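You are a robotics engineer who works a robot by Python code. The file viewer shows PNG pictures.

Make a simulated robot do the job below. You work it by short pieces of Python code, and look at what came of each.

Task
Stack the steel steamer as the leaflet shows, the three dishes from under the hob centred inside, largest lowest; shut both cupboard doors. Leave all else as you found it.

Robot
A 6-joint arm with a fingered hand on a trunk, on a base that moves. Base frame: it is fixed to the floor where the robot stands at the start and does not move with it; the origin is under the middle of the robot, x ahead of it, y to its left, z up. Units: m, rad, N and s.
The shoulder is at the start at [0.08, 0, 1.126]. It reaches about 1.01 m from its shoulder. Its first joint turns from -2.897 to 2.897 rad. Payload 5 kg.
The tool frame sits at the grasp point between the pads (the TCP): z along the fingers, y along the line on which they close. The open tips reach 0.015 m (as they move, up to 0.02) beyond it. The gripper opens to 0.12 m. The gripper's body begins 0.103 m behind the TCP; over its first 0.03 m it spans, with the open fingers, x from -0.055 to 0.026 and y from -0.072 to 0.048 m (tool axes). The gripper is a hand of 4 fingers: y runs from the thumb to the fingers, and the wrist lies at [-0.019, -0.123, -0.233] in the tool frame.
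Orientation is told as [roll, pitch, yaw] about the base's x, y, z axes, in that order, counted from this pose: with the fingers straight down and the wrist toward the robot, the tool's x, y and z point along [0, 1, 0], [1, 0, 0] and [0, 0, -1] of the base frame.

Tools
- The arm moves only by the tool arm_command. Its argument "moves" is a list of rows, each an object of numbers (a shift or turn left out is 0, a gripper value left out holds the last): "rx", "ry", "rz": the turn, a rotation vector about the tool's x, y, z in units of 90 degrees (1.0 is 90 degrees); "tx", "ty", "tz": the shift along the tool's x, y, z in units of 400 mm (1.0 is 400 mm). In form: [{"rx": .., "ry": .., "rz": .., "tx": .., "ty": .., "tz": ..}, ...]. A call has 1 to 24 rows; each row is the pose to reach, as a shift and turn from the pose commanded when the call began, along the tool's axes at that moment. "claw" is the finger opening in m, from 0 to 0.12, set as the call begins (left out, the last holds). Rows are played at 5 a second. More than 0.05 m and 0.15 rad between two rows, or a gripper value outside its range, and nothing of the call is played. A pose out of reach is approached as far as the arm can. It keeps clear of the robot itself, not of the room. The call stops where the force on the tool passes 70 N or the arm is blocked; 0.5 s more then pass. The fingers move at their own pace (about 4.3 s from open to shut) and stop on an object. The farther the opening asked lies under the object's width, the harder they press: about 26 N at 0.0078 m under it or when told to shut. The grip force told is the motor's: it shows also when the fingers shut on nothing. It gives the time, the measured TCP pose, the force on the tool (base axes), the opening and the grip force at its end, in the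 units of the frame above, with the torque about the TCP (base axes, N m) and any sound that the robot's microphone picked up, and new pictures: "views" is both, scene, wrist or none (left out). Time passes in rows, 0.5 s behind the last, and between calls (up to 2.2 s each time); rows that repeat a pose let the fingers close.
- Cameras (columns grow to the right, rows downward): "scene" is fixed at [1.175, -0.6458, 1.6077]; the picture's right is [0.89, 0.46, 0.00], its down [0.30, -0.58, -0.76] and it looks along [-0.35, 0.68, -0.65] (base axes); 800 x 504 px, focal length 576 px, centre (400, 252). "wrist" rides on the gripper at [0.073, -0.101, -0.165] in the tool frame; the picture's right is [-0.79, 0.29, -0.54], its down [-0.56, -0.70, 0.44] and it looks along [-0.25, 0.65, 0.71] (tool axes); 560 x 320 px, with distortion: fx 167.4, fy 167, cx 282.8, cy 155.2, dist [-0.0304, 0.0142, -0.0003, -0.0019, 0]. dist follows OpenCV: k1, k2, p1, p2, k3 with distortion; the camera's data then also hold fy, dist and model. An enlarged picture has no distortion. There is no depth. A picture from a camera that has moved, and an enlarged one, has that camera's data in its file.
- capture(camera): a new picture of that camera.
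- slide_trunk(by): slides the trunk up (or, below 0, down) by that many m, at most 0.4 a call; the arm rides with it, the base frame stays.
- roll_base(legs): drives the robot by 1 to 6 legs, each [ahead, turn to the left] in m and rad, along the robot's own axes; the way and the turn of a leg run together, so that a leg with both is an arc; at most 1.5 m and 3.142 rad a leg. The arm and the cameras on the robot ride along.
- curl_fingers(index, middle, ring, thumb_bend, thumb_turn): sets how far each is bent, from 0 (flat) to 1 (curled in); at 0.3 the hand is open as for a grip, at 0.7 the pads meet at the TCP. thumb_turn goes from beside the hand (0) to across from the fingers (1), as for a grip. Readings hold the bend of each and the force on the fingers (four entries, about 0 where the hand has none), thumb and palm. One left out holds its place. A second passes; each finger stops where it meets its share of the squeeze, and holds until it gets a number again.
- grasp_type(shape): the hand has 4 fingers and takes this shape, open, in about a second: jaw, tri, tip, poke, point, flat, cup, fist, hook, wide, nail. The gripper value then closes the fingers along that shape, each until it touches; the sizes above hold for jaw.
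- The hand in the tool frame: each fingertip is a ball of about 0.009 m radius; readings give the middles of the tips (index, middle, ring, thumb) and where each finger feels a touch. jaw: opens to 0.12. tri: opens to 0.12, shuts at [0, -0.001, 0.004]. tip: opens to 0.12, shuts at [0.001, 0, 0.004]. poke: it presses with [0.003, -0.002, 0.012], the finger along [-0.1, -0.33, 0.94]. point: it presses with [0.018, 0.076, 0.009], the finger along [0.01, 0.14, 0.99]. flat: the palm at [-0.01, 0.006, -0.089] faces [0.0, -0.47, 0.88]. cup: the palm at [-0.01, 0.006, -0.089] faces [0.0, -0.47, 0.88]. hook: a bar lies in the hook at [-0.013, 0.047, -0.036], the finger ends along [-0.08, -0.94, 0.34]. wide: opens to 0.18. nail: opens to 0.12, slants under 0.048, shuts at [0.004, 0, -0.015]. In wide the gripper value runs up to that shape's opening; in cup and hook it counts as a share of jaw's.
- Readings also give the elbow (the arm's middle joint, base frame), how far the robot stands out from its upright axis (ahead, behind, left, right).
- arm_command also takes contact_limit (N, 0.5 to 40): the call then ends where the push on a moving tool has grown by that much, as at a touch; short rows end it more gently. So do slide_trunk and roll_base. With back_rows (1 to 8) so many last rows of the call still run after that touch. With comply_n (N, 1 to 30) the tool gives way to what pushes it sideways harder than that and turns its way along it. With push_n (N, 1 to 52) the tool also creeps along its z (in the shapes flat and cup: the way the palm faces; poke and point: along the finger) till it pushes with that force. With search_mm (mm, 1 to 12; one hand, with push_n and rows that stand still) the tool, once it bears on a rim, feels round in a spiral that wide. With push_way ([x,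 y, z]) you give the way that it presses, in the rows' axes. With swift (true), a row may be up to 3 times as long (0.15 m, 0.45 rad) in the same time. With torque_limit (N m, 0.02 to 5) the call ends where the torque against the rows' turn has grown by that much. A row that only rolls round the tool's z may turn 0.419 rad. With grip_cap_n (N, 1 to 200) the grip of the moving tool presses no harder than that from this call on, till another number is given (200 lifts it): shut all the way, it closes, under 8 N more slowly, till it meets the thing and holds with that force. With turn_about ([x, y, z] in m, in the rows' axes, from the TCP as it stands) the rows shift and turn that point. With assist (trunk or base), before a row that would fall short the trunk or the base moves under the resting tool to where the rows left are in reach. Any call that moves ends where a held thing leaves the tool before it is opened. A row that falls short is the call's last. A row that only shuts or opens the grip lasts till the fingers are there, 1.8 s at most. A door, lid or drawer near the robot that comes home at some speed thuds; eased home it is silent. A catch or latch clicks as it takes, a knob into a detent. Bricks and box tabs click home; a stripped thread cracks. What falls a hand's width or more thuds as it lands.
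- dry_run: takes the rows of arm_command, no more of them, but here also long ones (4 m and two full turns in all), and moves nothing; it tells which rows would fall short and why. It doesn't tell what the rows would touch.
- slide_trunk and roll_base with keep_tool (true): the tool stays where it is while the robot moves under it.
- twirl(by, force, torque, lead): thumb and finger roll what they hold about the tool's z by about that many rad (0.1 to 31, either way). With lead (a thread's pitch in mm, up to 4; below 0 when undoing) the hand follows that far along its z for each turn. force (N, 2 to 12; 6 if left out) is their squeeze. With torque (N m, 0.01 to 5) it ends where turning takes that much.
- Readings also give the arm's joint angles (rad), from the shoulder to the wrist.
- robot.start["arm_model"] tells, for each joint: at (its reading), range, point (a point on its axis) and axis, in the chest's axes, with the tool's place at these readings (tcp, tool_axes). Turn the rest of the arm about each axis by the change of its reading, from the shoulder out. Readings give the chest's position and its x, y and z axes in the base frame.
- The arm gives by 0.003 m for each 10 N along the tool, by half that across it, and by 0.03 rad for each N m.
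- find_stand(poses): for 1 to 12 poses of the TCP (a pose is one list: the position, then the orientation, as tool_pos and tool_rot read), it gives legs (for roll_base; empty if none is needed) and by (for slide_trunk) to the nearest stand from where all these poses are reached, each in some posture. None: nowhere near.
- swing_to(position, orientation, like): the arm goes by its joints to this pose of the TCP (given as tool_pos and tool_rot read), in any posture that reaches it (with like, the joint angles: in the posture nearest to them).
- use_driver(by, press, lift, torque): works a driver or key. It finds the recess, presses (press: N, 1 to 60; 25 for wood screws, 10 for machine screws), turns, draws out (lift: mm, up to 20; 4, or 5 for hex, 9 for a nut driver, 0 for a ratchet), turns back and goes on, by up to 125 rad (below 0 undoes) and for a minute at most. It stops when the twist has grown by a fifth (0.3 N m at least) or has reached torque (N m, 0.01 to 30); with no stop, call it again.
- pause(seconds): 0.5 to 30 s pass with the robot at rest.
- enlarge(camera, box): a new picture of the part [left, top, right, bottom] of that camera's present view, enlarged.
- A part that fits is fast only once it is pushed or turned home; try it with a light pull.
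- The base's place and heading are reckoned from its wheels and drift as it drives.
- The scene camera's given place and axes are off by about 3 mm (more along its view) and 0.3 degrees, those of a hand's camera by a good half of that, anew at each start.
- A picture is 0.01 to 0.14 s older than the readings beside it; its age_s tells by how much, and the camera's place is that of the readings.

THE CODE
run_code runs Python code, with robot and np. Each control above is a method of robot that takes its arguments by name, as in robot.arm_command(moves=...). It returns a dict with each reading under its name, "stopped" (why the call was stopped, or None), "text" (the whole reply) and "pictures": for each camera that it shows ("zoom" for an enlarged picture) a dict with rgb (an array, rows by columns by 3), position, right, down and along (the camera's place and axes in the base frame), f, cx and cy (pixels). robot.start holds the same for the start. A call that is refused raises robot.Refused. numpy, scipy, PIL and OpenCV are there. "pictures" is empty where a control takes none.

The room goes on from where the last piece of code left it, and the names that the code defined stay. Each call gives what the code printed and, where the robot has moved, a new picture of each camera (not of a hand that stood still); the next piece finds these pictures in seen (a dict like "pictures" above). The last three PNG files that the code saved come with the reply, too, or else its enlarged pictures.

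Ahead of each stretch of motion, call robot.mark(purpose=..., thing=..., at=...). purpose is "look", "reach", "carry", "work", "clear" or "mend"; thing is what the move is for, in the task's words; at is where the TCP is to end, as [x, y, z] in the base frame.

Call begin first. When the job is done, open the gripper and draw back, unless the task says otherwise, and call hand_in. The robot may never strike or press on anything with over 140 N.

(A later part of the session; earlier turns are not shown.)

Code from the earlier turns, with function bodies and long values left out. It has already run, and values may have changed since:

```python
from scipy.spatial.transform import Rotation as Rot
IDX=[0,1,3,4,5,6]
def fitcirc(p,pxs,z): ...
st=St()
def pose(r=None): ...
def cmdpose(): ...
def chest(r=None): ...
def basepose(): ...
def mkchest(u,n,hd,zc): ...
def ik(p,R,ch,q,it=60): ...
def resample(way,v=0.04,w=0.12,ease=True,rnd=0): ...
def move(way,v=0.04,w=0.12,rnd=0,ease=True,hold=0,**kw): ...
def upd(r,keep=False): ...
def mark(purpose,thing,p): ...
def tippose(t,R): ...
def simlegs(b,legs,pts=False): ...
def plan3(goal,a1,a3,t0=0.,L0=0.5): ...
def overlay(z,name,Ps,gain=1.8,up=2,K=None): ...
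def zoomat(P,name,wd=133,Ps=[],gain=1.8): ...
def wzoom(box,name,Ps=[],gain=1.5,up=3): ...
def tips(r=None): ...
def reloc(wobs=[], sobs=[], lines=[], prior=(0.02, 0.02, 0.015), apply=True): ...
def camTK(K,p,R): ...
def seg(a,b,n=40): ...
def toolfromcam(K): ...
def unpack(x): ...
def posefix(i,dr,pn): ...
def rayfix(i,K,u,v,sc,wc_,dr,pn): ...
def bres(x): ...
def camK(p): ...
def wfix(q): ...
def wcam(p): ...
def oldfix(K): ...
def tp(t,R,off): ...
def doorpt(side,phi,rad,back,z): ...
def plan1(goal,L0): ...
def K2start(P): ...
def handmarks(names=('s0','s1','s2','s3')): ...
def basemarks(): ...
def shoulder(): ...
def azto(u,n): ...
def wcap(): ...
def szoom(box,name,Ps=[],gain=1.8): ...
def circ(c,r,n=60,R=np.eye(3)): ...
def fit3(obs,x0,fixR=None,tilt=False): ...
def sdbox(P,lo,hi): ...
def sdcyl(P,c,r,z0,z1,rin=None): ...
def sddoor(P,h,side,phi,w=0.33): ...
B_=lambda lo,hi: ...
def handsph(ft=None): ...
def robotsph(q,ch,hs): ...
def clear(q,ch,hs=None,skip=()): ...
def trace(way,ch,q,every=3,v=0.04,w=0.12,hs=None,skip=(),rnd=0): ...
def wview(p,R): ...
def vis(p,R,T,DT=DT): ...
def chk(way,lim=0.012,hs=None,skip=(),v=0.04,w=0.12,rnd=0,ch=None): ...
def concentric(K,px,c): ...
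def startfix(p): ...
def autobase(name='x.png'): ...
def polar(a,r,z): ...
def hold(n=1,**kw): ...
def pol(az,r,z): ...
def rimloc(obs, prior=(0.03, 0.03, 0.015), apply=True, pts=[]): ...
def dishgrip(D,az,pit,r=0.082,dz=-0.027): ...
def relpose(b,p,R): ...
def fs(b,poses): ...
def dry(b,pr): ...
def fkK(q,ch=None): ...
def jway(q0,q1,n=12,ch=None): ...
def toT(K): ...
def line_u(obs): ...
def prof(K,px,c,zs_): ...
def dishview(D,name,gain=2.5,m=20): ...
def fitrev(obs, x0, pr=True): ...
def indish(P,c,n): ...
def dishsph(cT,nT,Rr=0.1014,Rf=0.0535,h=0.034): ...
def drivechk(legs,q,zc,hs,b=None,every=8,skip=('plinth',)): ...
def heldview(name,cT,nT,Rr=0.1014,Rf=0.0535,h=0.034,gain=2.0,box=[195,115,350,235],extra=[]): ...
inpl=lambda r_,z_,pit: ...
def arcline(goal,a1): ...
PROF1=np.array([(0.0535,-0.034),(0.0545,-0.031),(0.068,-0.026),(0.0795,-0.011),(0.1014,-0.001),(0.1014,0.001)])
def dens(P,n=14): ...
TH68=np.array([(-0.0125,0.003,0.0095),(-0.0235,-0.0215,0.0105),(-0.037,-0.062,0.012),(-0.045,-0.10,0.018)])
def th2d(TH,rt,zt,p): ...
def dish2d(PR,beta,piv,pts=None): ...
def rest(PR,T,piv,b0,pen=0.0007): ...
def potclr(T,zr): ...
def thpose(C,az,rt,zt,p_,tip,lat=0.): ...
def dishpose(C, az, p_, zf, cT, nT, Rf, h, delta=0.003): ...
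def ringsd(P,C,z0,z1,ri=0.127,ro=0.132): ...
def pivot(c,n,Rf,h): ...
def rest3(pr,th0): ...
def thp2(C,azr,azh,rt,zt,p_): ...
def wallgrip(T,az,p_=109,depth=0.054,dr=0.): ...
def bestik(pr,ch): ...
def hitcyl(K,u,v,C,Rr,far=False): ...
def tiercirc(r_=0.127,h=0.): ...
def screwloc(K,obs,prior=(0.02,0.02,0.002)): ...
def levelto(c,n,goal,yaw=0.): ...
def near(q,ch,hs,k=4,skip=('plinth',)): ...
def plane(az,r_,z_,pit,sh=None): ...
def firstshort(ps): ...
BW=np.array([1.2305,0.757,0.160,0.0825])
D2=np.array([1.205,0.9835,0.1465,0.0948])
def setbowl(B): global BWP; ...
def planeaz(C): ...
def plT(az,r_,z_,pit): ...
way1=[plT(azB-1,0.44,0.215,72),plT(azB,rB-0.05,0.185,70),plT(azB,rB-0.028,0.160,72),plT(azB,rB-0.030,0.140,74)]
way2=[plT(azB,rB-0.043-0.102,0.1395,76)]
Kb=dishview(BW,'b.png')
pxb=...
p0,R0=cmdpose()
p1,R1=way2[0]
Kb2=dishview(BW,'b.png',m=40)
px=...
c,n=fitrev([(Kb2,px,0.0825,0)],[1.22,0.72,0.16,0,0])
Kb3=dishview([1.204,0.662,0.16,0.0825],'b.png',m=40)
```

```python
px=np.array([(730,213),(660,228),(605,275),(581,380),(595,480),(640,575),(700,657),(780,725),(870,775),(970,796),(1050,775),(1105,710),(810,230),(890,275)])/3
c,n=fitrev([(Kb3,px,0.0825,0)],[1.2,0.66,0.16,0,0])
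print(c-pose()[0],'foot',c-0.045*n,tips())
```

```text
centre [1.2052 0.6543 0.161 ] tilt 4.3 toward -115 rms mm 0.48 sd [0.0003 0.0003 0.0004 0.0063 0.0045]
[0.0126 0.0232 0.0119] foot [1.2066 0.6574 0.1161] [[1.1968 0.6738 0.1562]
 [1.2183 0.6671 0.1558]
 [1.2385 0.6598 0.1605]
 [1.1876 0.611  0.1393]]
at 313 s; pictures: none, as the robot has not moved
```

```python
BW=np.array([1.2066,0.658,0.160,0.0825]);setbowl(BW)
azD,rD=planeaz(D2);print(azD,rD,shoulder(),chest()[0])
b=basepose();print(b)
def CH(z): return mkchest(0.9941,0.1402,np.degrees(0.0194),z)
print(CH(0.89),chest())
ftG=[[0.0078, 0.0424, 0.0049], [-0.0147, 0.0419, 0.0052], [-0.0361, 0.0418, 0.0003], [0.0006, -0.0139, 0.0044]]
hsG=handsph(ftG)
p0,R0=cmdpose()
wa=[(p0+[0.003,0.01,0.022],R0),(p0+[0.008,0.03,0.05],R0),plane(75.5,0.62,0.205,62)]
q=trace([cmdpose()]+wa,chest(),st.r['joint angles'],2,v=0.03,hs=hsG,skip=('plinth',))
for z in (0.85,0.8,0.77,0.745,0.73):
    q,e=ik(*wa[-1],CH(z),q);print(z,np.round(q[IDX],2),round(e,4),near(q,CH(z),hsG))
for z in (0.76,0.745,0.73):
  for pit in (44,48,52):
    g=dishgrip(D2,azD,pit,0.074,0.127-D2[2]);q2,e=ik(*g,CH(z),q);print(z,pit,np.round(q2[IDX],2),round(e,4),near(q2,CH(z),hsG,5))
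```

```text
79.74798835416182 0.8488882501305092 [1.073  0.1447 0.8909] [0.993  0.1429 0.8909]
[0.9941 0.1402 0.0194]
(array([0.9941, 0.1402, 0.89  ]), array([[ 0.9998, -0.0194,  0.    ],
       [ 0.0194,  0.9998,  0.    ],
       [ 0.    ,  0.    ,  1.    ]])) (array([0.993 , 0.1429, 0.8909]), array([[ 0.9997, -0.0228, -0.0001],
       [ 0.0228,  0.9997, -0.0002],
       [ 0.0001,  0.0002,  1.    ]]))
0 [1.193 0.629 0.146] q [-1.55  0.28  1.02 -0.66 -1.35  1.75] e 0.0 wr [1.07 0.61 0.38] (-0.022, 'mid', 'arm12')
2 [1.199 0.649 0.183] q [-1.54  0.3   1.09 -0.65 -1.43  1.67] e 0.0 wr [1.08 0.63 0.42] (-0.051, 'shelfC', 'arm12')
4 [1.204 0.695 0.2  ] q [-1.54  0.37  1.03 -0.68 -1.36  1.71] e 0.0 wr [1.08 0.66 0.43] (-0.06, 'shelfC', 'arm12')
6 [1.209 0.741 0.204] q [-1.54  0.44  0.89 -0.74 -1.23  1.82] e 0.0 wr [1.08 0.68 0.42] (-0.058, 'shelfC', 'arm12')
7 [1.209 0.75  0.205] q [-1.54  0.46  0.86 -0.76 -1.2   1.84] e 0.0 wr [1.08 0.68 0.42] (-0.057, 'shelfC', 'arm12')
  min clearance (-0.06, 'shelfC', 'arm12', 4)
0.85 [-1.55  0.43  1.04 -0.73 -1.31  1.74] 0.0001 ([(-0.057, 'shelfC', 'a12'), (-0.033, 'sbowl', 'a13'), (-0.017, 'mid', 'a12'), (0.025, 'bowl', 25)], 'base', 0.128)
0.8 [-1.55  0.41  1.22 -0.7  -1.43  1.64] 0.0001 ([(-0.057, 'shelfC', 'a12'), (-0.033, 'sbowl', 'a13'), (-0.017, 'mid', 'a12'), (0.025, 'bowl', 25)], 'base', 0.091)
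0.77 [-1.55  0.41  1.31 -0.7  -1.5   1.58] 0.0 ([(-0.057, 'shelfC', 'a12'), (-0.034, 'sbowl', 'a13'), (-0.017, 'mid', 'a12'), (0.025, 'bowl', 25)], 'base', 0.071)
0.745 [-1.55  0.41  1.37 -0.7  -1.56  1.53] 0.0 ([(-0.057, 'shelfC', 'a12'), (-0.034, 'sbowl', 'a13'), (-0.017, 'mid', 'a12'), (0.025, 'bowl', 25)], 'base', 0.056)
0.73 [-1.55  0.42  1.41 -0.7  -1.59  1.51] 0.0 ([(-0.057, 'shelfC', 'a12'), (-0.032, 'sbowl', 'a13'), (-0.017, 'mid', 'a12'), (0.025, 'bowl', 25)], 'base', 0.044)
0.76 44 [-1.58  0.94  0.03 -1.15 -0.78  2.44] 0.0274 ([(-0.038, 'shelfC', 'a9'), (-0.036, 'mid', 'a7'), (0.007, 'sbowl', 'a9'), (0.016, 'bowl', 0), (0.098, 'right', 18)], 'base', 0.172)
0.76 48 [-1.58  0.96  0.03 -1.06 -0.8   2.32] 0.0325 ([(-0.048, 'shelfC', 'a9'), (-0.035, 'mid', 'a7'), (-0.002, 'sbowl', 'a9'), (0.028, 'bowl', 0), (0.098, 'right', 16)], 'base', 0.183)
0.76 52 [-1.57  0.98  0.03 -0.97 -0.84  2.2 ] 0.0387 ([(-0.057, 'shelfC', 'a9'), (-0.033, 'mid', 'a7'), (-0.009, 'sbowl', 'a9'), (0.041, 'bowl', 0), (0.095, 'fascia', 'a6')], 'base', 0.193)
0.745 44 [-1.58  0.93  0.09 -1.13 -0.81  2.39] 0.0201 ([(-0.037, 'mid', 'a12'), (-0.037, 'shelfC', 'a8'), (0.01, 'bowl', 0), (0.012, 'sbowl', 'a9'), (0.096, 'right', 19)], 'base', 0.161)
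0.745 48 [-1.58  0.97  0.04 -1.06 -0.83  2.3 ] 0.0242 ([(-0.045, 'shelfC', 'a8'), (-0.035, 'mid', 'a7'), (0.0, 'sbowl', 'a9'), (0.023, 'bowl', 0), (0.096, 'right', 18)], 'base', 0.178)
0.745 52 [-1.57  0.99  0.04 -0.97 -0.86  2.19] 0.0307 ([(-0.05, 'shelfC', 'a9'), (-0.033, 'mid', 'a7'), (-0.007, 'sbowl', 'a9'), (0.037, 'bowl', 0), (0.096, 'right', 16)], 'base', 0.188)
0.73 44 [-1.58  0.79  0.44 -0.99 -0.92  2.17] 0.0091 ([(-0.037, 'mid', 'a12'), (-0.007, 'shelfC', 'a8'), (0.007, 'bowl', 0), (0.036, 'sbowl', 'a9'), (0.093, 'right', 19)], 'base', 0.114)
0.73 48 [-1.58  0.94  0.15 -1.02 -0.88  2.23] 0.0187 ([(-0.046, 'shelfC', 'a8'), (-0.036, 'mid', 'a7'), (0.01, 'sbowl', 'a9'), (0.018, 'bowl', 0), (0.094, 'right', 19)], 'base', 0.16)
0.73 52 [-1.57  0.97  0.13 -0.94 -0.9   2.14] 0.0245 ([(-0.053, 'shelfC', 'a8'), (-0.034, 'mid', 'a7'), (-0.0, 'sbowl', 'a9'), (0.032, 'bowl', 0), (0.094, 'right', 18)], 'base', 0.174)
at 313 s; pictures: none, as the robot has not moved
```

```python
import types,dis
used={}
def gl(co):
    s={i.argval for i in dis.get_instructions(co) if i.opname=='LOAD_GLOBAL'}
    for k in co.co_consts:
        if isinstance(k,types.CodeType): s|=gl(k)
    return s
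for nm,f in list(globals().items()):
    if isinstance(f,types.FunctionType) and f.__globals__ is globals():
        for g_ in gl(f.__code__):
            if g_ in globals() and not callable(globals()[g_]) and not isinstance(globals()[g_],types.ModuleType): used.setdefault(g_,[]).append(nm)
for k,v in used.items(): print(k,v[:8])
```

```text
robot ['zoom', 'zoomb', 'play', 'mark', 'zoomat', 'wzoom', 'wcap', 'szoom']
RK ['K2B', 'B2K', 'K2start']
SC ['camK']
Qs ['camK', 'oldfix', 'K2start', 'startfix']
cs ['camK', 'oldfix', 'K2start', 'startfix']
IDX ['fk', 'ik', 'trace']
R0 ['fk']
TCP0 ['fk']
JA ['fk']
Q0 ['fk']
JP ['fk']
RREF ['rpy2R', 'R2rpy']
st ['o2k', 'k2o', 'pose', 'cmdpose', 'chest', 'basepose', 'wcam', 'show']
QR ['ik']
KNOWN ['show']
TIPM ['tippose']
HING ['doorpt']
SK ['zoomat', 'autobase', 'f']
WT ['toolfromcam', 'wview']
PO ['posefix', 'rayfix']
lobs ['bres']
pobs ['bres']
hobs ['bres']
tobs ['bres']
WC ['wfix']
dr ['oldfix']
Q ['oldfix']
c ['oldfix']
HM ['handmarks']
BS ['basemarks']
OBS ['clear', 'drivechk', 'near']
sh ['polar', 'pol']
TH7 ['dishgrip', 'plT']
az ['inpl']
r0 ['inpl']
e ['inpl']
p ['inpl']
POT ['POTS', 'rest3']
ax ['rest3']
eP ['rest3']
THn ['rest3']
PD ['rest3']
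axd ['rest3']
tipT ['thp2']
T1 ['T1S']
tnT ['tiercirc']
tcT ['tiercirc']
tt ['setbowl']
at 313 s; pictures: none, as the robot has not moved
```

```python
am=robot.start['arm_model'];print({k:v for k,v in am.items() if k!='joints'})
ta=np.array(am['tool_axes'] if not isinstance(am['tool_axes'],dict) else [am['tool_axes'][k] for k in 'xyz'],float)
best=None
for cand in (ta,ta.T):
    R0=cand;err=np.abs(fkK(st.r['joint angles'])[1]-pose()[1]).max();print(err)
    if best is None or err<best[0]: best=(err,cand)
R0=Rot.from_matrix(best[1]).as_matrix();R0_SAVE=R0.copy()
pc,Rc_=cmdpose()
wa=[(pc+[0.003,0.01,0.022],Rc_),(pc+[0.008,0.03,0.05],Rc_),plane(75.5,0.62,0.205,62)]
q=trace([cmdpose()]+wa,chest(),st.r['joint angles'],2,v=0.03,hs=hsG,skip=('plinth',))
def CH(z): c_=chest();return np.r_[c_[0][:2],z],c_[1]
for z in (0.85,0.8,0.77,0.745,0.73):
    q,er=ik(*wa[-1],CH(z),q);print(z,np.round(q[IDX],2),round(er,4),near(q,CH(z),hsG))
for z in (0.76,0.745,0.73):
  for pit in (44,48,52):
    g=dishgrip(D2,azD,pit,0.074,0.127-D2[2]);q2,er=ik(*g,CH(z),q);print(z,pit,np.round(q2[IDX],2),round(er,4),near(q2,CH(z),hsG,5))
```

```text
{'at': [0.02443, 0.07941, 0.0, 1.94901, 0.01501, -1.38282, -0.02234], 'range': [[-2.86234, 2.86234], [-1.15192, 2.16421], [0.0, 0.0], [0.03491, 2.56563], [-2.86234, 2.86234], [-2.00713, 2.00713], [-3.00197, 3.00197]], 'point': [[0.08, 0.0, 0.1051], [0.08, 0.0, 0.0001], [0.0896, -0.0002, -0.1217], [0.1508, -0.0017, -0.4027], [0.2655, -0.0045, -0.3894], [0.4727, -0.0096, -0.2872], [0.5149, -0.0096, -0.3431]], 'axis': [[0.0, 0.0, -1.0], [-0.0245, -0.9997, 0.0], [0.0, 0.0, 0.0], [-0.0245, -0.9997, 0.0], [0.8968, -0.022, 0.4419], [-0.0179, -0.9997, -0.0135], [0.6018, 0.0001, -0.7986]], 'slides': [False, False, False, False, False, False, False], 'tcp': [0.5957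, 0.0098, -0.5202], 'tool_axes': [[0.0, 1.0, 0.0001], [1.0, 0.0, 0.0], [0.0, 0.0001, -1.0]]}
0.002548620541982724
0.0026713844075538784
0 [1.193 0.629 0.146] q [-1.27 -0.08  1.32 -0.01 -0.32  0.01] e 0.0 wr [1.16 0.45 0.34] (-0.001, 'bowl', 25)
2 [1.199 0.649 0.183] q [-1.27 -0.06  1.42 -0.01 -0.43  0.01] e 0.0 wr [1.17 0.47 0.37] (0.027, 'mid', 4)
4 [1.204 0.695 0.2  ] q [-1.28  0.01  1.34 -0.01 -0.35  0.01] e 0.0 wr [1.17 0.5  0.37] (0.025, 'mid', 4)
6 [1.209 0.741 0.204] q [-1.29  0.1   1.18 -0.01 -0.17  0.01] e 0.0 wr [1.17 0.53 0.36] (0.025, 'bowl', 25)
7 [1.209 0.75  0.205] q [-1.3   0.13  1.14 -0.   -0.13  0.  ] e 0.0 wr [1.17 0.53 0.35] (0.025, 'bowl', 25)
  min clearance (-0.001, 'bowl', 25, 0)
0.85 [-1.29  0.09  1.32  0.   -0.27 -0.  ] 0.0 ([(0.025, 'bowl', 25), (0.029, 'mid', 4), (0.054, 'shelfC', 0), (0.07, 'right', 19)], 'base', 0.067)
0.8 [-1.29  0.06  1.5   0.   -0.42 -0.  ] 0.0 ([(0.025, 'bowl', 25), (0.029, 'mid', 4), (0.054, 'shelfC', 0), (0.07, 'right', 19)], 'base', 0.038)
0.77 [-1.29  0.05  1.59  0.   -0.51 -0.  ] 0.0 ([(0.025, 'bowl', 25), (0.029, 'mid', 4), (0.054, 'shelfC', 0), (0.07, 'right', 19)], 'base', 0.017)
0.745 [-1.29  0.05  1.67  0.   -0.59 -0.  ] 0.0 ([(0.025, 'bowl', 25), (0.029, 'mid', 4), (0.054, 'shelfC', 0), (0.07, 'right', 19)], 'base', 0.0)
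0.73 [-1.29  0.05  1.71  0.   -0.63 -0.  ] 0.0 ([(0.025, 'bowl', 25), (0.029, 'mid', 4), (0.054, 'shelfC', 0), (0.07, 'right', 19)], 'base', -0.009)
0.76 44 [-1.37  0.75  0.03  0.    0.66 -0.  ] 0.0118 ([(0.011, 'bowl', 0), (0.018, 'mid', 4), (0.06, 'shelfC', 'a8'), (0.082, 'hingeC', 'a13'), (0.093, 'right', 19)], 'base', 0.085)
0.76 48 [-1.37  0.72  0.14  0.    0.51 -0.  ] 0.0033 ([(0.015, 'bowl', 0), (0.02, 'mid', 4), (0.059, 'shelfC', 'a8'), (0.083, 'hingeC', 'a13'), (0.091, 'right', 19)], 'base', 0.082)
0.76 52 [-1.37  0.64  0.39 -0.    0.29  0.  ] 0.0 ([(0.021, 'mid', 4), (0.024, 'bowl', 0), (0.067, 'shelfC', 'a9'), (0.085, 'hingeC', 'a13'), (0.09, 'right', 19)], 'base', 0.063)
0.745 44 [-1.37  0.66  0.25 -0.    0.53  0.  ] 0.0001 ([(-0.0, 'bowl', 0), (0.02, 'mid', 4), (0.082, 'hingeC', 'a13'), (0.084, 'shelfC', 'a8'), (0.091, 'right', 19)], 'base', 0.051)
0.745 48 [-1.37  0.58  0.49 -0.    0.31  0.  ] 0.0001 ([(0.012, 'bowl', 0), (0.021, 'mid', 4), (0.083, 'hingeC', 'a13'), (0.091, 'right', 19), (0.092, 'shelfC', 'a9')], 'base', 0.034)
0.745 52 [-1.37  0.56  0.58 -0.    0.16  0.  ] 0.0 ([(0.021, 'mid', 4), (0.024, 'bowl', 0), (0.084, 'shelfC', 'a9'), (0.085, 'hingeC', 'a13'), (0.09, 'right', 19)], 'base', 0.035)
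0.73 44 [-1.37  0.55  0.55 -0.    0.36  0.  ] 0.0 ([(-0.0, 'bowl', 0), (0.02, 'mid', 4), (0.082, 'hingeC', 'a13'), (0.091, 'right', 19), (0.113, 'shelfC', 'a9')], 'base', 0.011)
0.73 48 [-1.37  0.52  0.65 -0.    0.21  0.  ] 0.0 ([(0.012, 'bowl', 0), (0.021, 'mid', 4), (0.083, 'hingeC', 'a13'), (0.091, 'right', 19), (0.105, 'shelfC', 'a9')], 'base', 0.011)
0.73 52 [-1.37  0.52  0.71 -0.01  0.08  0.01] 0.0001 ([(0.022, 'mid', 4), (0.024, 'bowl', 0), (0.085, 'hingeC', 'a13'), (0.09, 'right', 19), (0.095, 'shelfC', 'a9')], 'base', 0.016)
at 313 s; pictures: none, as the robot has not moved
```

```python
PROF2=PROF1*0.935
for nm,PR,zr in (('large',PROF1,0.149),('med',PROF2,0.1468)):
  Dd=dens(PR)+[0,zr]
  for pit in (36,40,44,48,52,56):
    for zt in (0.127,):
        for rt in np.arange(0.12,0.06,-0.0005):
            T_=th2d(TH68,rt,zt,pit);d_=np.linalg.norm(Dd[:,None]-T_[None,:,:2],axis=2)-T_[None,:,2]
            if d_.min()<0:
                i,j=np.unravel_index(d_.argmin(),d_.shape);print(nm,pit,zt,'rt',round(rt,4),'at dish r',round(Dd[i,0],4),'thumb idx',j,'rim gap',round(d_[-20:].min(),4));break
```

```text
large 36 0.127 rt 0.083 at dish r 0.0754 thumb idx 0 rim gap 0.0049
large 40 0.127 rt 0.083 at dish r 0.0754 thumb idx 0 rim gap 0.0038
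large 44 0.127 rt 0.083 at dish r 0.0754 thumb idx 0 rim gap 0.0027
large 48 0.127 rt 0.083 at dish r 0.0754 thumb idx 0 rim gap 0.0013
large 52 0.127 rt 0.0835 at dish r 0.1014 thumb idx 19 rim gap -0.0002
large 56 0.127 rt 0.087 at dish r 0.1014 thumb idx 18 rim gap -0.0001
med 36 0.127 rt 0.079 at dish r 0.0713 thumb idx 0 rim gap 0.0035
med 40 0.127 rt 0.079 at dish r 0.0713 thumb idx 0 rim gap 0.0027
med 44 0.127 rt 0.079 at dish r 0.0713 thumb idx 0 rim gap 0.0017
med 48 0.127 rt 0.079 at dish r 0.0713 thumb idx 0 rim gap 0.0005
med 52 0.127 rt 0.081 at dish r 0.0948 thumb idx 16 rim gap -0.0
med 56 0.127 rt 0.0835 at dish r 0.0948 thumb idx 15 rim gap -0.0002
at 313 s; pictures: none, as the robot has not moved
```

```python
gD=dishgrip(D2,azD,49,0.077,0.127-D2[2]);preD=dishgrip(D2,azD,50,0.118,0.135-D2[2])
mark('reach','medium dish',gD[0])
move(wa[:1],v=0.008,ease=False)
move(wa[1:],v=0.03)
upd(robot.slide_trunk(by=0.745-chest()[0][2],keep_tool=True))
Kb4=dishview(BW,'b.png',m=30)
Kd=dishview(D2,'d.png',gain=4,m=10)
```

```text
t 314.2 stop None TCP [1.1957 0.6389 0.1681] z [ 0.078   0.2661 -0.9608] y [0.2668 0.923  0.2773]
 F [ 0.4 -0.1  0. ] T [-0.01 -0.06  0.03] gap 0.0316 grip 0.1 ff [0.0, 0.1, 0.0, 0.0, 0.0, 0.0] bend [0.48, 0.48, 0.48, 0.78, 1.0]
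 q [-1.264, -0.075, 0.0, 1.389, 0.007, -0.387, -0.009] chest z 0.8909 base [0.9941 0.1402 0.0194]
  | joints allow a turn about the tool's z of: [0.0, 0.0]
t 315.8 stop None TCP [1.2084 0.7507 0.2051] z [ 0.1216  0.4519 -0.8837] y [0.2241 0.8549 0.468 ]
 F [ 0.7  0.3 -0.6] T [-0.03 -0.02  0.  ] gap 0.0316 grip 0.0 ff [0.1, 0.1, 0.0, 0.1, 0.1, 0.1] bend [0.48, 0.48, 0.48, 0.78, 1.0]
 q [-1.299, 0.129, 0.0, 1.14, -0.061, -0.136, 0.061] chest z 0.8909 base [0.9941 0.1402 0.0194]
  | joints allow a turn about the tool's z of: [0.0, 0.0]
t 318.4 stop None TCP [1.2086 0.751  0.2068] z [ 0.1203  0.455  -0.8823] y [0.2237 0.8535 0.4706]
 F [-0.   0.6 -0.5] T [-0.01  0.03  0.01] gap 0.0316 grip 0.0 ff [0.0, 0.0, 0.0, 0.1, 0.0, 0.0] bend [0.48, 0.48, 0.48, 0.78, 1.0]
 q [-1.299, 0.056, 0.0, 1.667, -0.014, -0.59, 0.012] chest z 0.7449 base [0.9941 0.1402 0.0194]
at 318 s; pictures: scene, wrist, b.png, d.png
```

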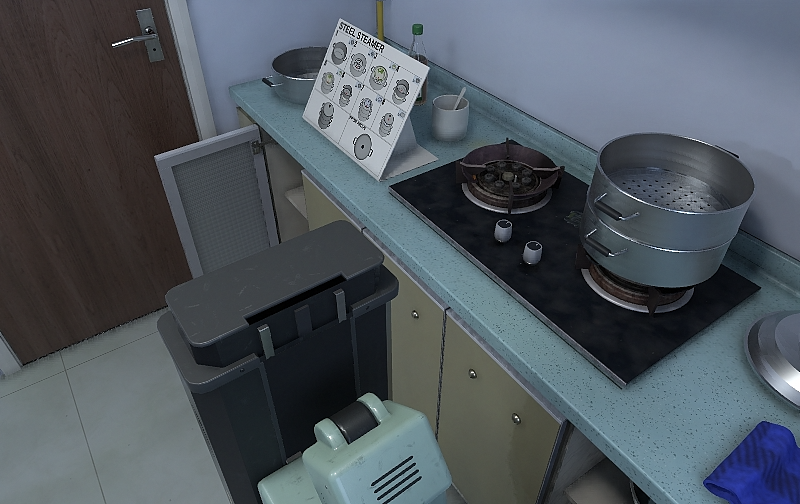

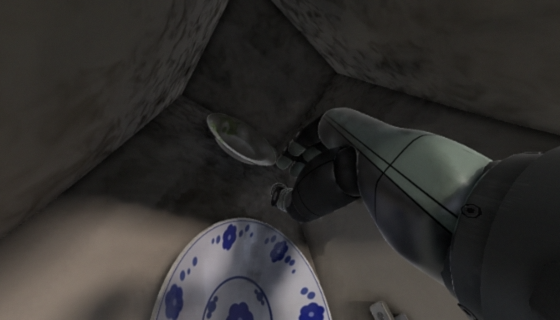

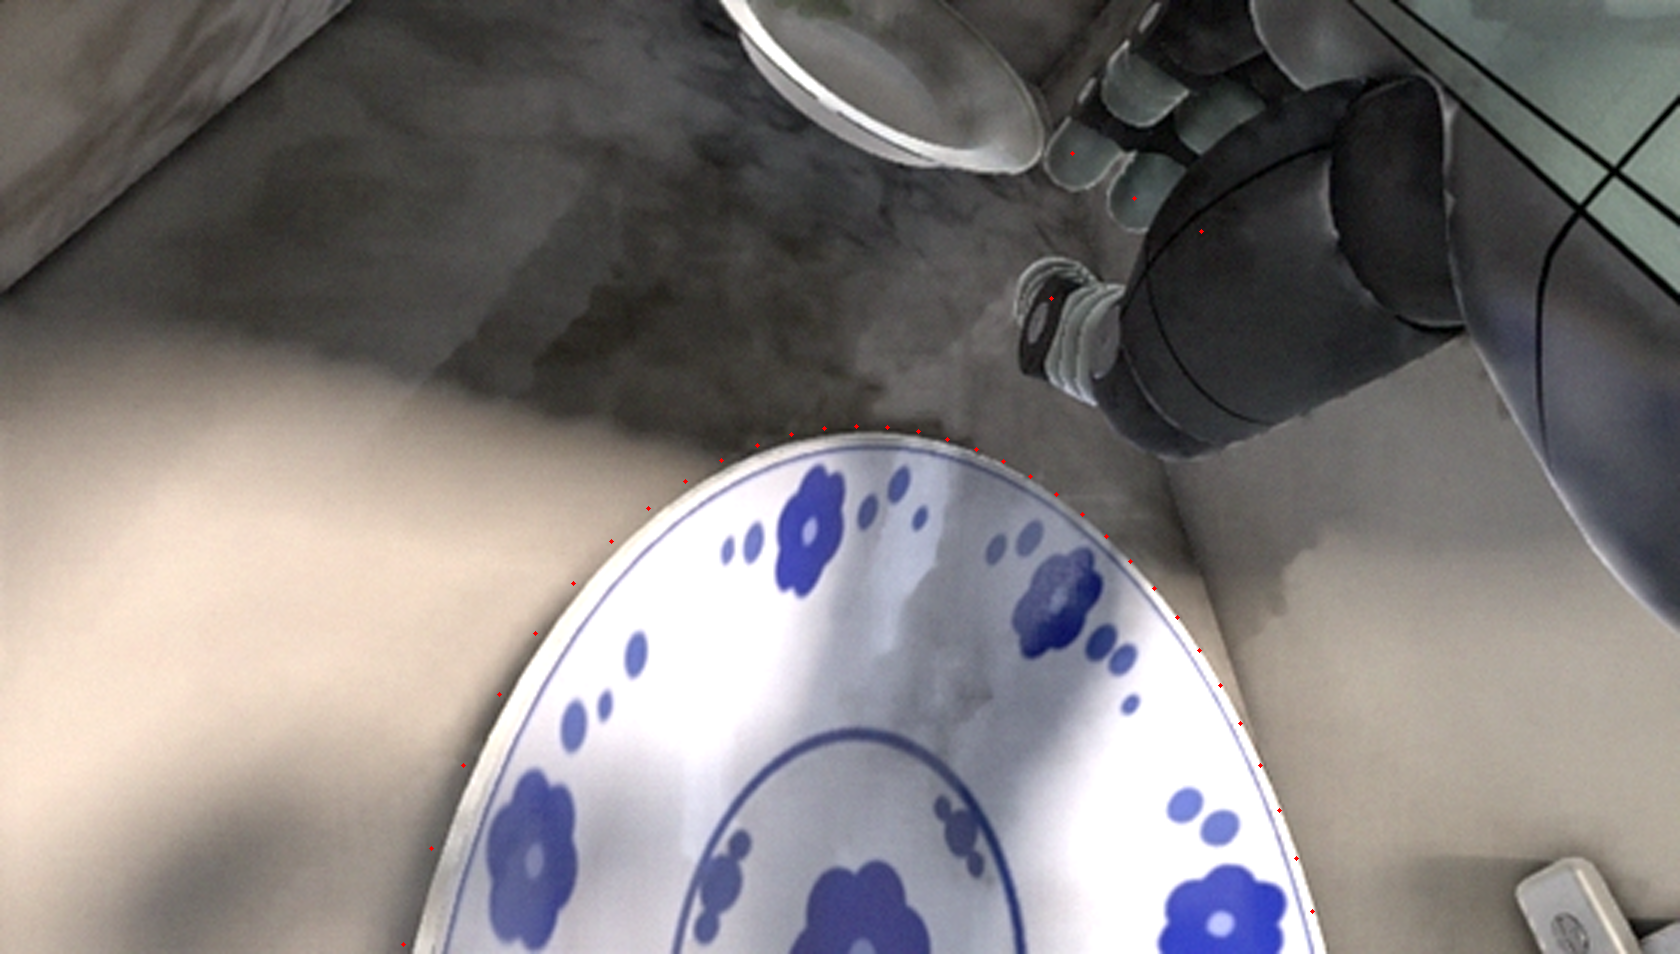

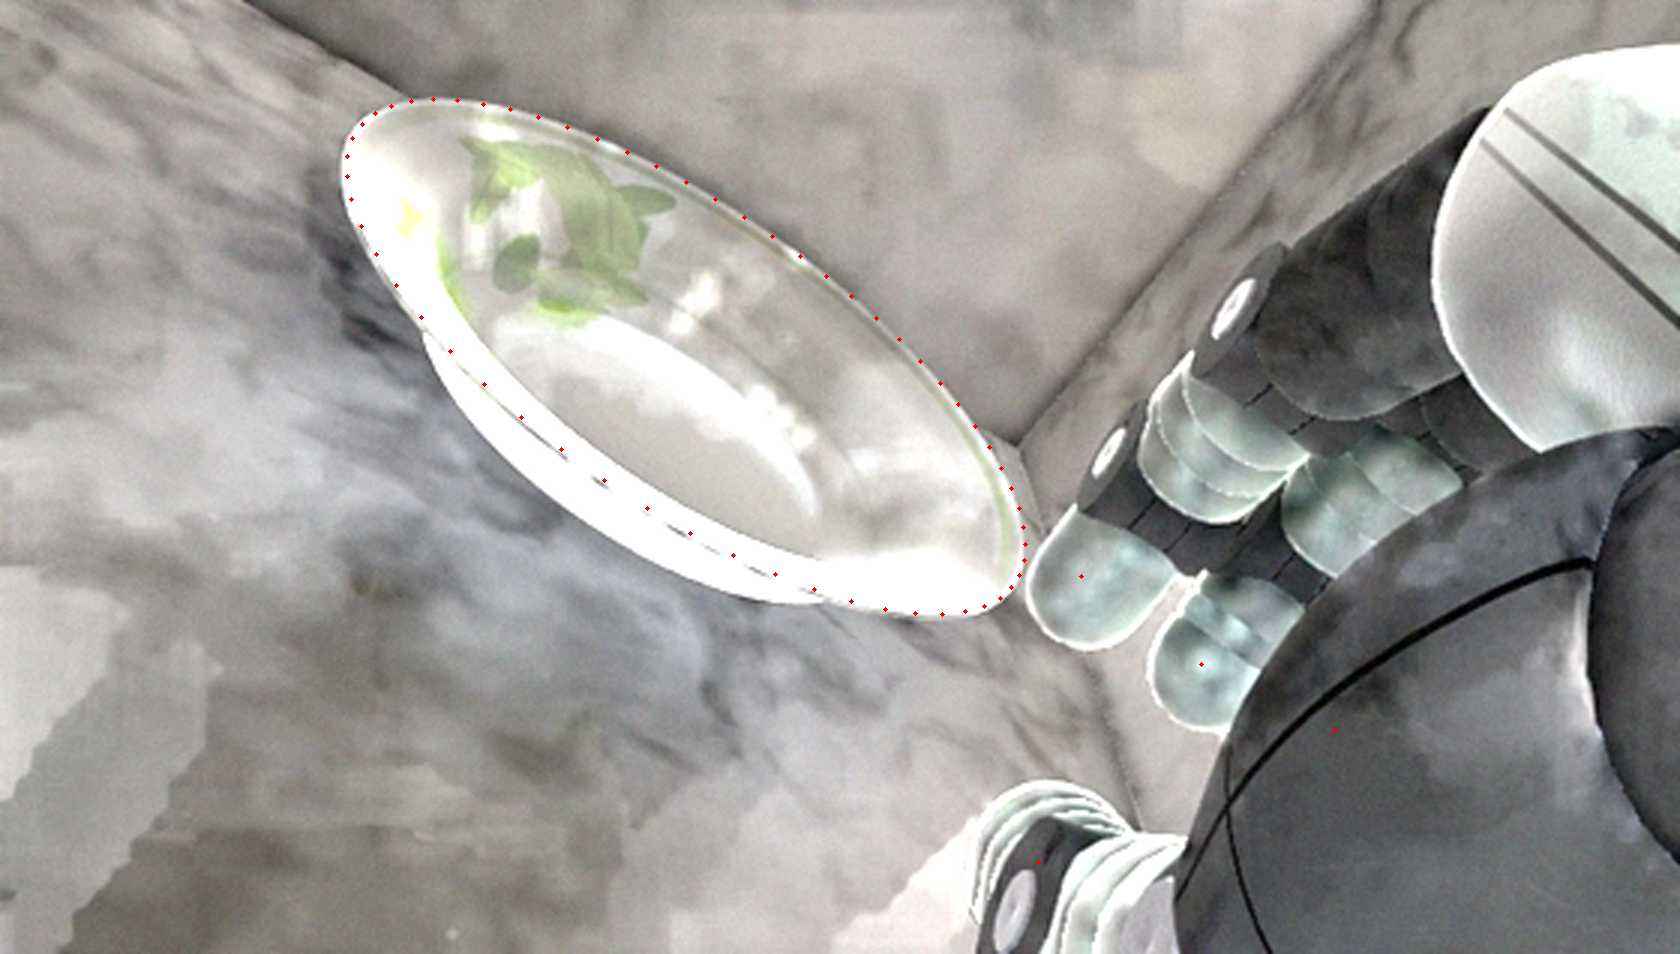

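```python
px=np.array([(870,431),(780,444),(690,490),(600,565),(520,675),(460,795),(415,945),(960,442),(1050,486),(1130,558),(1200,648),(1265,770),(1320,915)])/3
cb=fitcirc(Kb4,px,0.160);print(cb)
BW=np.r_[cb[0],0.160,0.0825];setbowl(BW)
pxd=np.array([(440,98),(375,111),(342,170),(362,238),(420,322),(540,440),(600,484),(680,532),(760,571),(850,604),(940,618),(1000,600),(1026,540),(1000,460),(940,378),(850,293),(740,212),(620,146),(520,110)])/3
print(fitcirc(Kd,pxd,0.1465),D2)
obsD=[(Kd,pxd)]
wb=[plane(78,0.70,0.18,55),preD]
q=trace([cmdpose()]+wb+[dishgrip(D2,azD,50,0.104,0.127-D2[2]),gD],chest(),st.r['joint angles'],1,v=0.02,hs=hsG,skip=('plinth',))
```

```text
(array([1.2082, 0.6574]), 0.0827, 0.0004)
(array([1.2052, 0.9837]), 0.0962, 0.0006) [1.205  0.9835 0.1465 0.0948]
0 [1.209 0.751 0.207] q [-1.3   0.06  1.67 -0.01 -0.59  0.01] e 0.0 wr [1.17 0.54 0.35] (0.001, 'base', 33)
1 [1.207 0.762 0.203] q [-1.3   0.07  1.63 -0.01 -0.55  0.01] e 0.0 wr [1.17 0.54 0.35] (-0.001, 'base', 33)
2 [1.205 0.78  0.197] q [-1.31  0.11  1.55 -0.01 -0.48  0.01] e 0.0 wr [1.17 0.56 0.34] (-0.003, 'base', 33)
3 [1.203 0.798 0.191] q [-1.32  0.14  1.47 -0.01 -0.41  0.01] e 0.0 wr [1.17 0.57 0.32] (-0.004, 'base', 33)
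4 [1.201 0.816 0.186] q [-1.33  0.18  1.38 -0.01 -0.34  0.01] e 0.0 wr [1.17 0.59 0.31] (-0.005, 'base', 33)
5 [1.199 0.834 0.179] q [-1.34  0.23  1.29  0.   -0.26 -0.  ] e 0.0 wr [1.17 0.6  0.3 ] (-0.006, 'base', 33)
6 [1.194 0.848 0.168] q [-1.35  0.26  1.18  0.   -0.16 -0.  ] e 0.0 wr [1.17 0.61 0.28] (-0.008, 'base', 33)
7 [1.189 0.863 0.156] q [-1.36  0.31  1.05  0.01 -0.05 -0.01] e 0.0 wr [1.16 0.62 0.26] (-0.009, 'base', 33)
8 [1.186 0.877 0.144] q [-1.37  0.37  0.91 -0.02  0.07  0.02] e 0.0 wr [1.16 0.63 0.24] (-0.007, 'base', 33)
9 [1.189 0.894 0.137] q [-1.37  0.45  0.75 -0.01  0.15  0.01] e 0.0 wr [1.16 0.65 0.24] (0.003, 'base', 33)
10 [1.191 0.908 0.137] q [-1.37  0.52  0.63 -0.01  0.21  0.01] e 0.0 wr [1.17 0.66 0.23] (0.016, 'bowl', 0)
11 [1.193 0.915 0.137] q [-1.37  0.55  0.55 -0.01  0.25  0.01] e 0.0 wr [1.17 0.67 0.23] (0.015, 'bowl', 0)
  min clearance (-0.009, 'base', 33, 7)
at 318 s; pictures: none, as the robot has not moved
```

```python
print(firstshort(resample([cmdpose()]+wb+[gD],0.02,0.12)))
upd(robot.curl_fingers(thumb_bend=.68))
move(wb,v=0.025)
print(st.r['fingertips'],tips())
Kd=dishview(D2,'d.png',gain=3,m=10)
```

```text
(None, 'ok')
t 319.3 stop None TCP [1.2093 0.7515 0.2059] z [ 0.1215  0.4538 -0.8828] y [0.2247 0.8537 0.4697]
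 F [ 0.4 -0.5  0.2] T [0.01 0.01 0.01] gap 0.0398 grip 0.0 ff [0.0, 0.0, 0.0, 0.0, 0.0, 0.1] bend [0.48, 0.48, 0.48, 0.68, 1.0]
 q [-1.299, 0.056, 0.0, 1.665, -0.014, -0.588, 0.012] chest z 0.7449 base [0.9941 0.1402 0.0194]
  | mean force: [-0.12, 0.12, 0.19]
t 321.2 stop None TCP [1.1836 0.8743 0.146 ] z [ 0.1114  0.6345 -0.7648] y [0.1334 0.7531 0.6442]
 F [-1.4 -0.  -0.1] T [-0.04  0.   -0.03] gap 0.0407 grip 0.1 ff [0.0, 0.0, 0.0, 0.0, 0.0, 0.0] bend [0.48, 0.48, 0.48, 0.68, 1.0]
 q [-1.37, 0.36, 0.0, 0.923, -0.037, 0.063, 0.037] chest z 0.7449 base [0.9941 0.1402 0.0194]
  | joints allow a turn about the tool's z of: [0.0, 0.0]
[[0.0078, 0.0424, 0.0049], [-0.0147, 0.0419, 0.0052], [-0.0361, 0.0418, 0.0003], [0.0, -0.013, 0.0025]] [[1.1822 0.9107 0.1696]
 [1.2043 0.9066 0.169 ]
 [1.2248 0.8997 0.1727]
 [1.1822 0.8661 0.1357]]
at 321 s; pictures: scene, wrist, d.png
```

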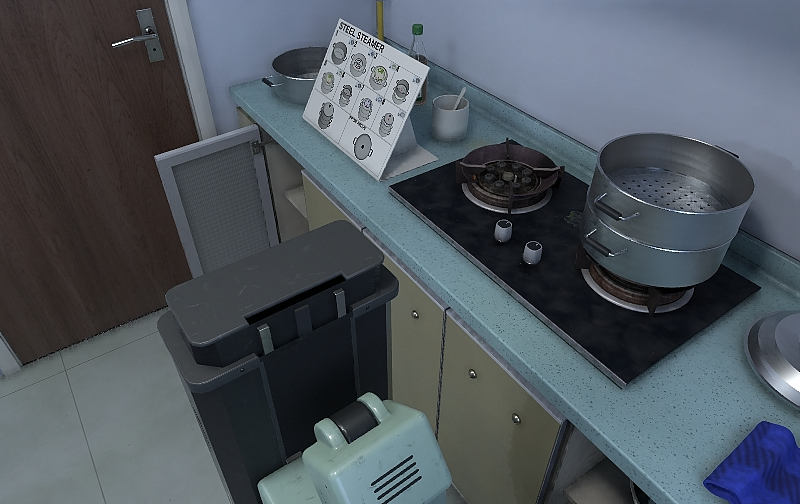

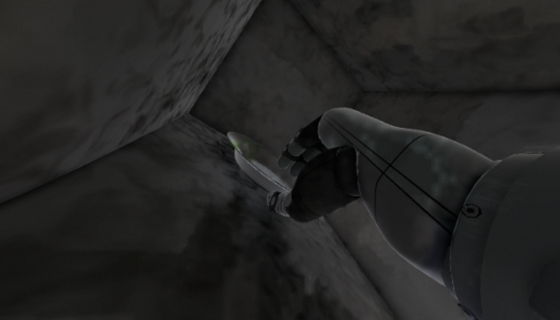

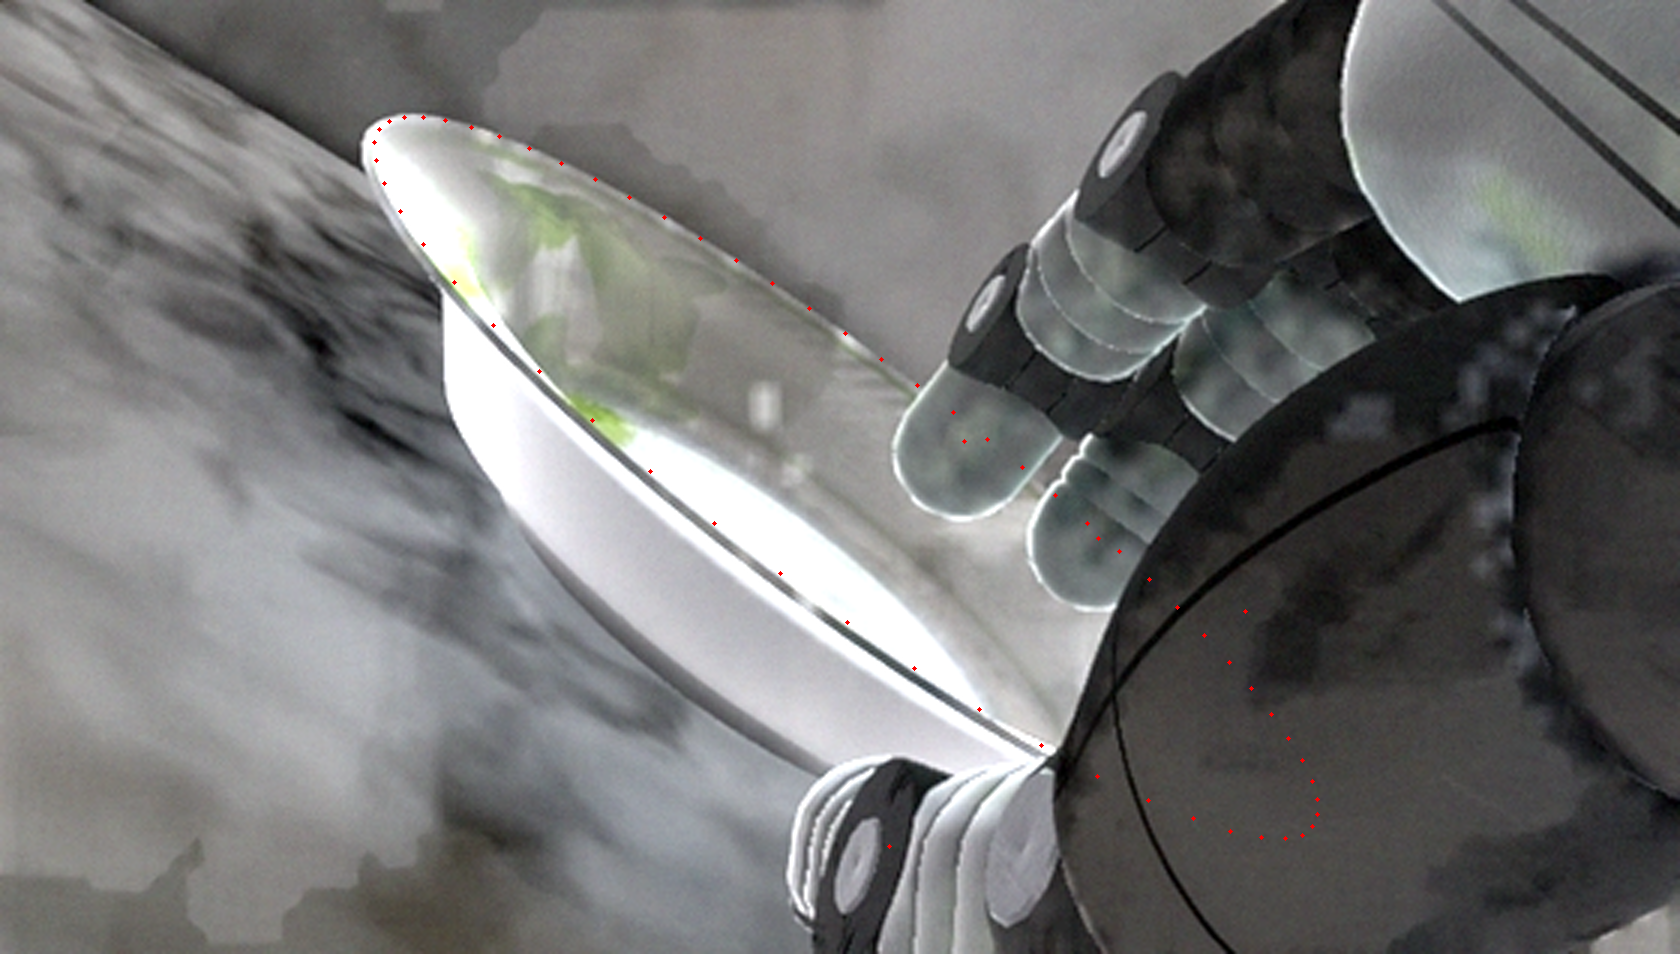

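```python
move([dishgrip(D2,azD,50,0.104,0.127-D2[2]),gD],v=0.012)
print(st.r['fingertips'],tips())
upd(robot.curl_fingers(index=.76,middle=.76,ring=.76),keep=True)
print(st.r['fingertips'],tips())
Kd=dishview(D2,'d.png',gain=3,m=10)
```

```text
t 322.6 stop None TCP [1.1919 0.9146 0.138 ] z [ 0.1113  0.6492 -0.7525] y [0.1305 0.7411 0.6586]
 F [ 0.  -1.4 -1.3] T [0.01 0.03 0.01] gap 0.0369 grip 0.4 ff [0.1, 0.0, 0.0, 0.0, 1.3, 0.0] bend [0.48, 0.48, 0.48, 0.68, 1.0]
 q [-1.367, 0.555, 0.0, 0.55, -0.03, 0.262, 0.03] chest z 0.7449 base [0.9941 0.1402 0.0194]
  | touch: [-, -, -, [0.0019, -0.0017, 0.0041]]
  | joints allow a turn about the tool's z of: [0.0, 0.0]
[[0.0078, 0.0424, 0.0049], [-0.0147, 0.0419, 0.0052], [-0.0361, 0.0418, 0.0003], [0.0016, -0.0088, 0.0022]] [[1.1903 0.9506 0.1623]
 [1.2124 0.9465 0.1617]
 [1.2329 0.9396 0.1652]
 [1.1894 0.9098 0.1306]]
t 324.1 stop None TCP [1.1911 0.9167 0.1399] z [ 0.1139  0.654  -0.7478] y [0.126  0.7371 0.6639]
 F [-1.   2.3  4. ] T [ 0.03 -0.15  0.1 ] gap 0.0073 grip 7.7 ff [3.7, 1.8, 4.5, 0.1, 5.8, 0.0] bend [0.73, 0.73, 0.72, 0.68, 1.0]
 q [-1.367, 0.555, 0.0, 0.553, -0.035, 0.262, 0.031] chest z 0.745 base [0.9941 0.1402 0.0194]
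  | mean force: [0.08, 0.52, 0.31]
  | touch: [[0.0094, -0.004, -0.0009], [-0.0138, -0.0035, -0.0008], [-0.0399, 0.0023, 0.0012], [0.0013, -0.0157, -0.0191]]
[[0.0078, 0.0028, -0.0022], [-0.0135, 0.0041, -0.0033], [-0.035, 0.0074, -0.0079], [0.0001, -0.0164, 0.0042]] [[1.1835 0.9187 0.1434]
 [1.2045 0.9153 0.1451]
 [1.2256 0.911  0.1508]
 [1.1894 0.9074 0.1259]]
at 324 s; pictures: scene, wrist, d.png
```

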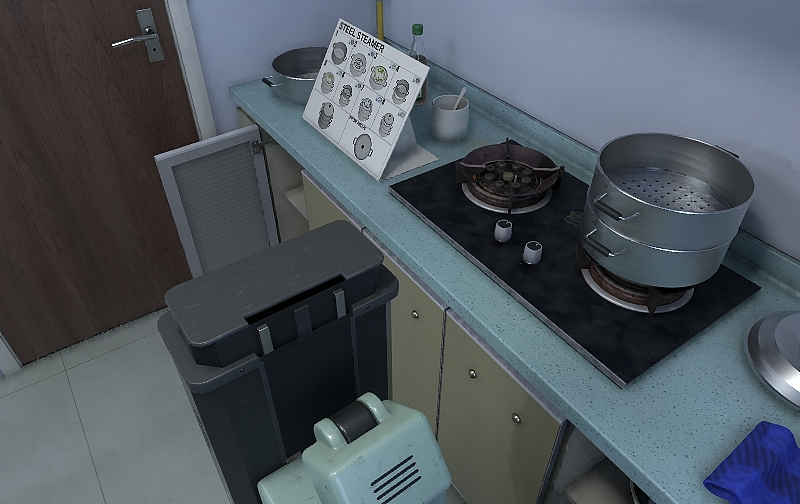

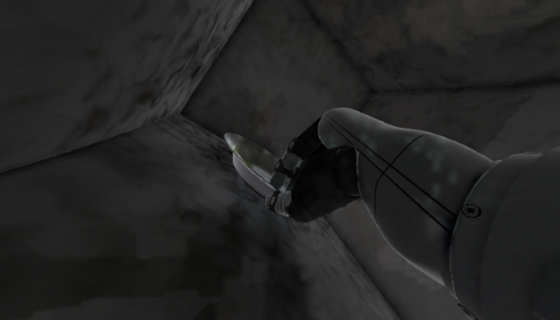

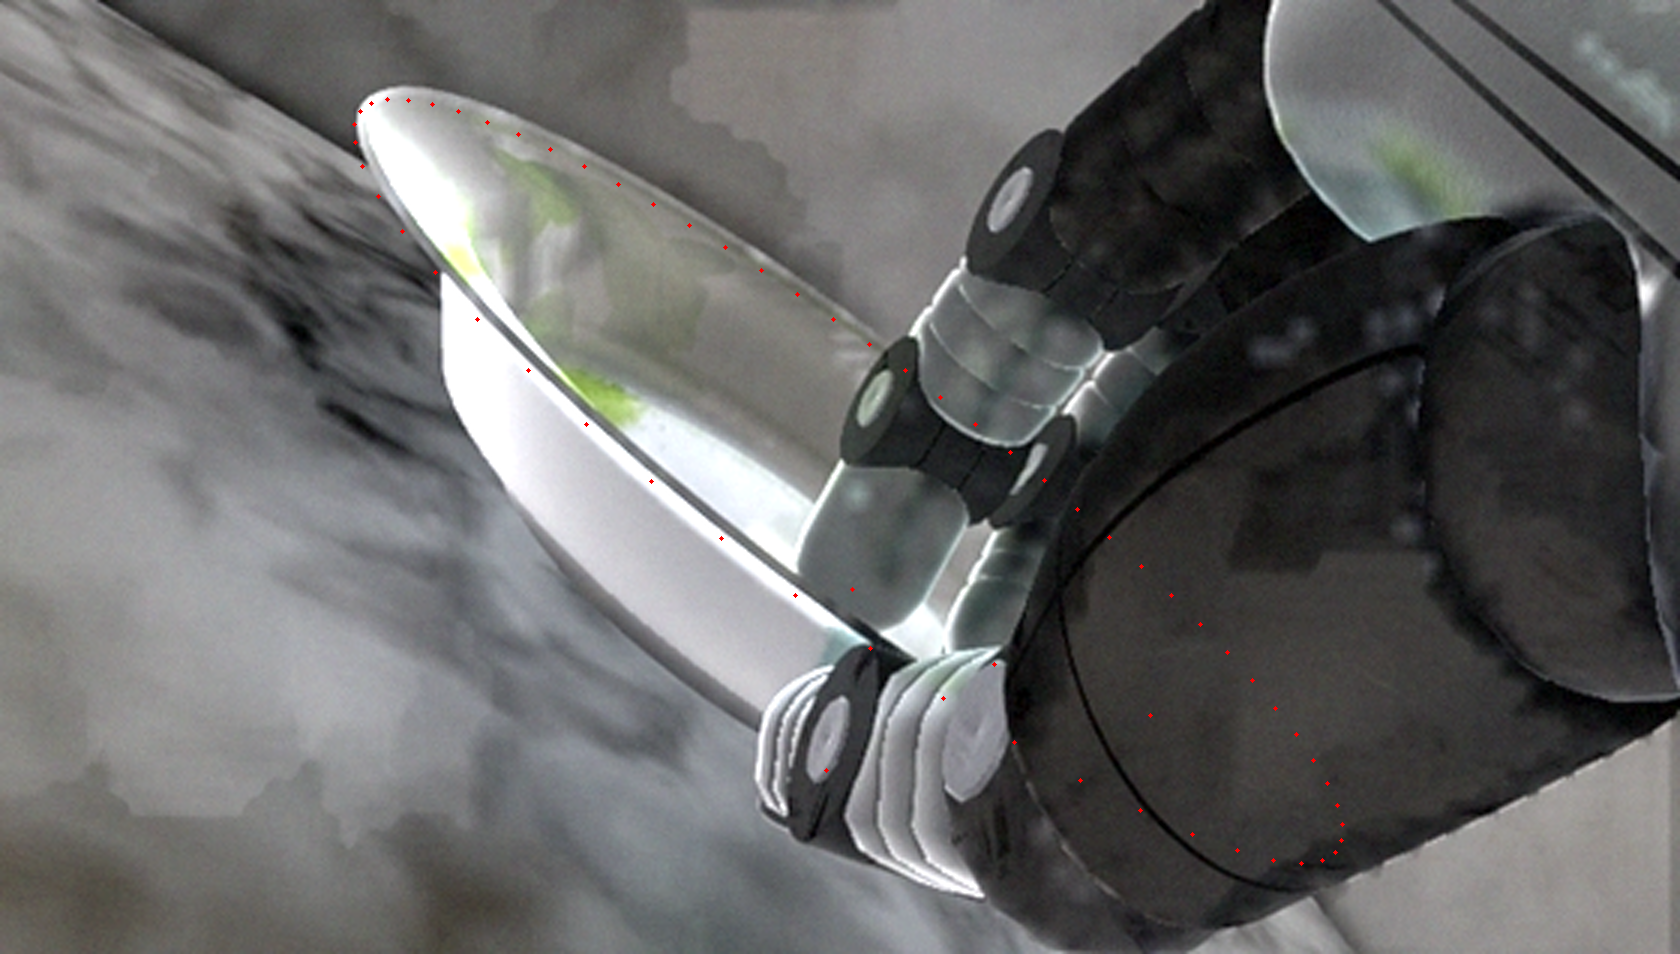

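```python
hold(1,claw=0)
print(st.r['fingertips'],tips())
Kd=dishview(D2,'d.png',gain=3,m=10)
```

```text
t 325.0 stop None TCP [1.1915 0.9154 0.1378] z [ 0.113   0.6512 -0.7505] y [0.1294 0.7392 0.6609]
 F [-1.   0.5 -0.4] T [-0.   -0.07  0.08] gap 0.0115 grip 26.0 ff [9.8, 4.4, 3.4, 0.0, 17.5, 0.1] bend [0.7, 0.68, 0.65, 0.72, 1.0]
 q [-1.367, 0.555, 0.0, 0.55, -0.033, 0.262, 0.031] chest z 0.7449 base [0.9941 0.1402 0.0194]
  | mean force: [0.19, 0.6, 0.74]
  | touch: [[0.009, 0.0062, 0.0023], [-0.0138, 0.0071, 0.0019], [-0.0376, 0.0118, 0.0027], [0.001, 0.002, 0.0018]]
  | joints allow a turn about the tool's z of: [0.0, 0.0]
[[0.0082, 0.0123, 0.002], [-0.0136, 0.0128, 0.0021], [-0.0359, 0.0176, -0.0007], [0.0008, -0.0045, 0.0007]] [[1.1852 0.9272 0.1444]
 [1.2068 0.9239 0.1447]
 [1.2291 0.9218 0.1499]
 [1.1902 0.9127 0.1343]]
at 325 s; pictures: scene, wrist, d.png
```

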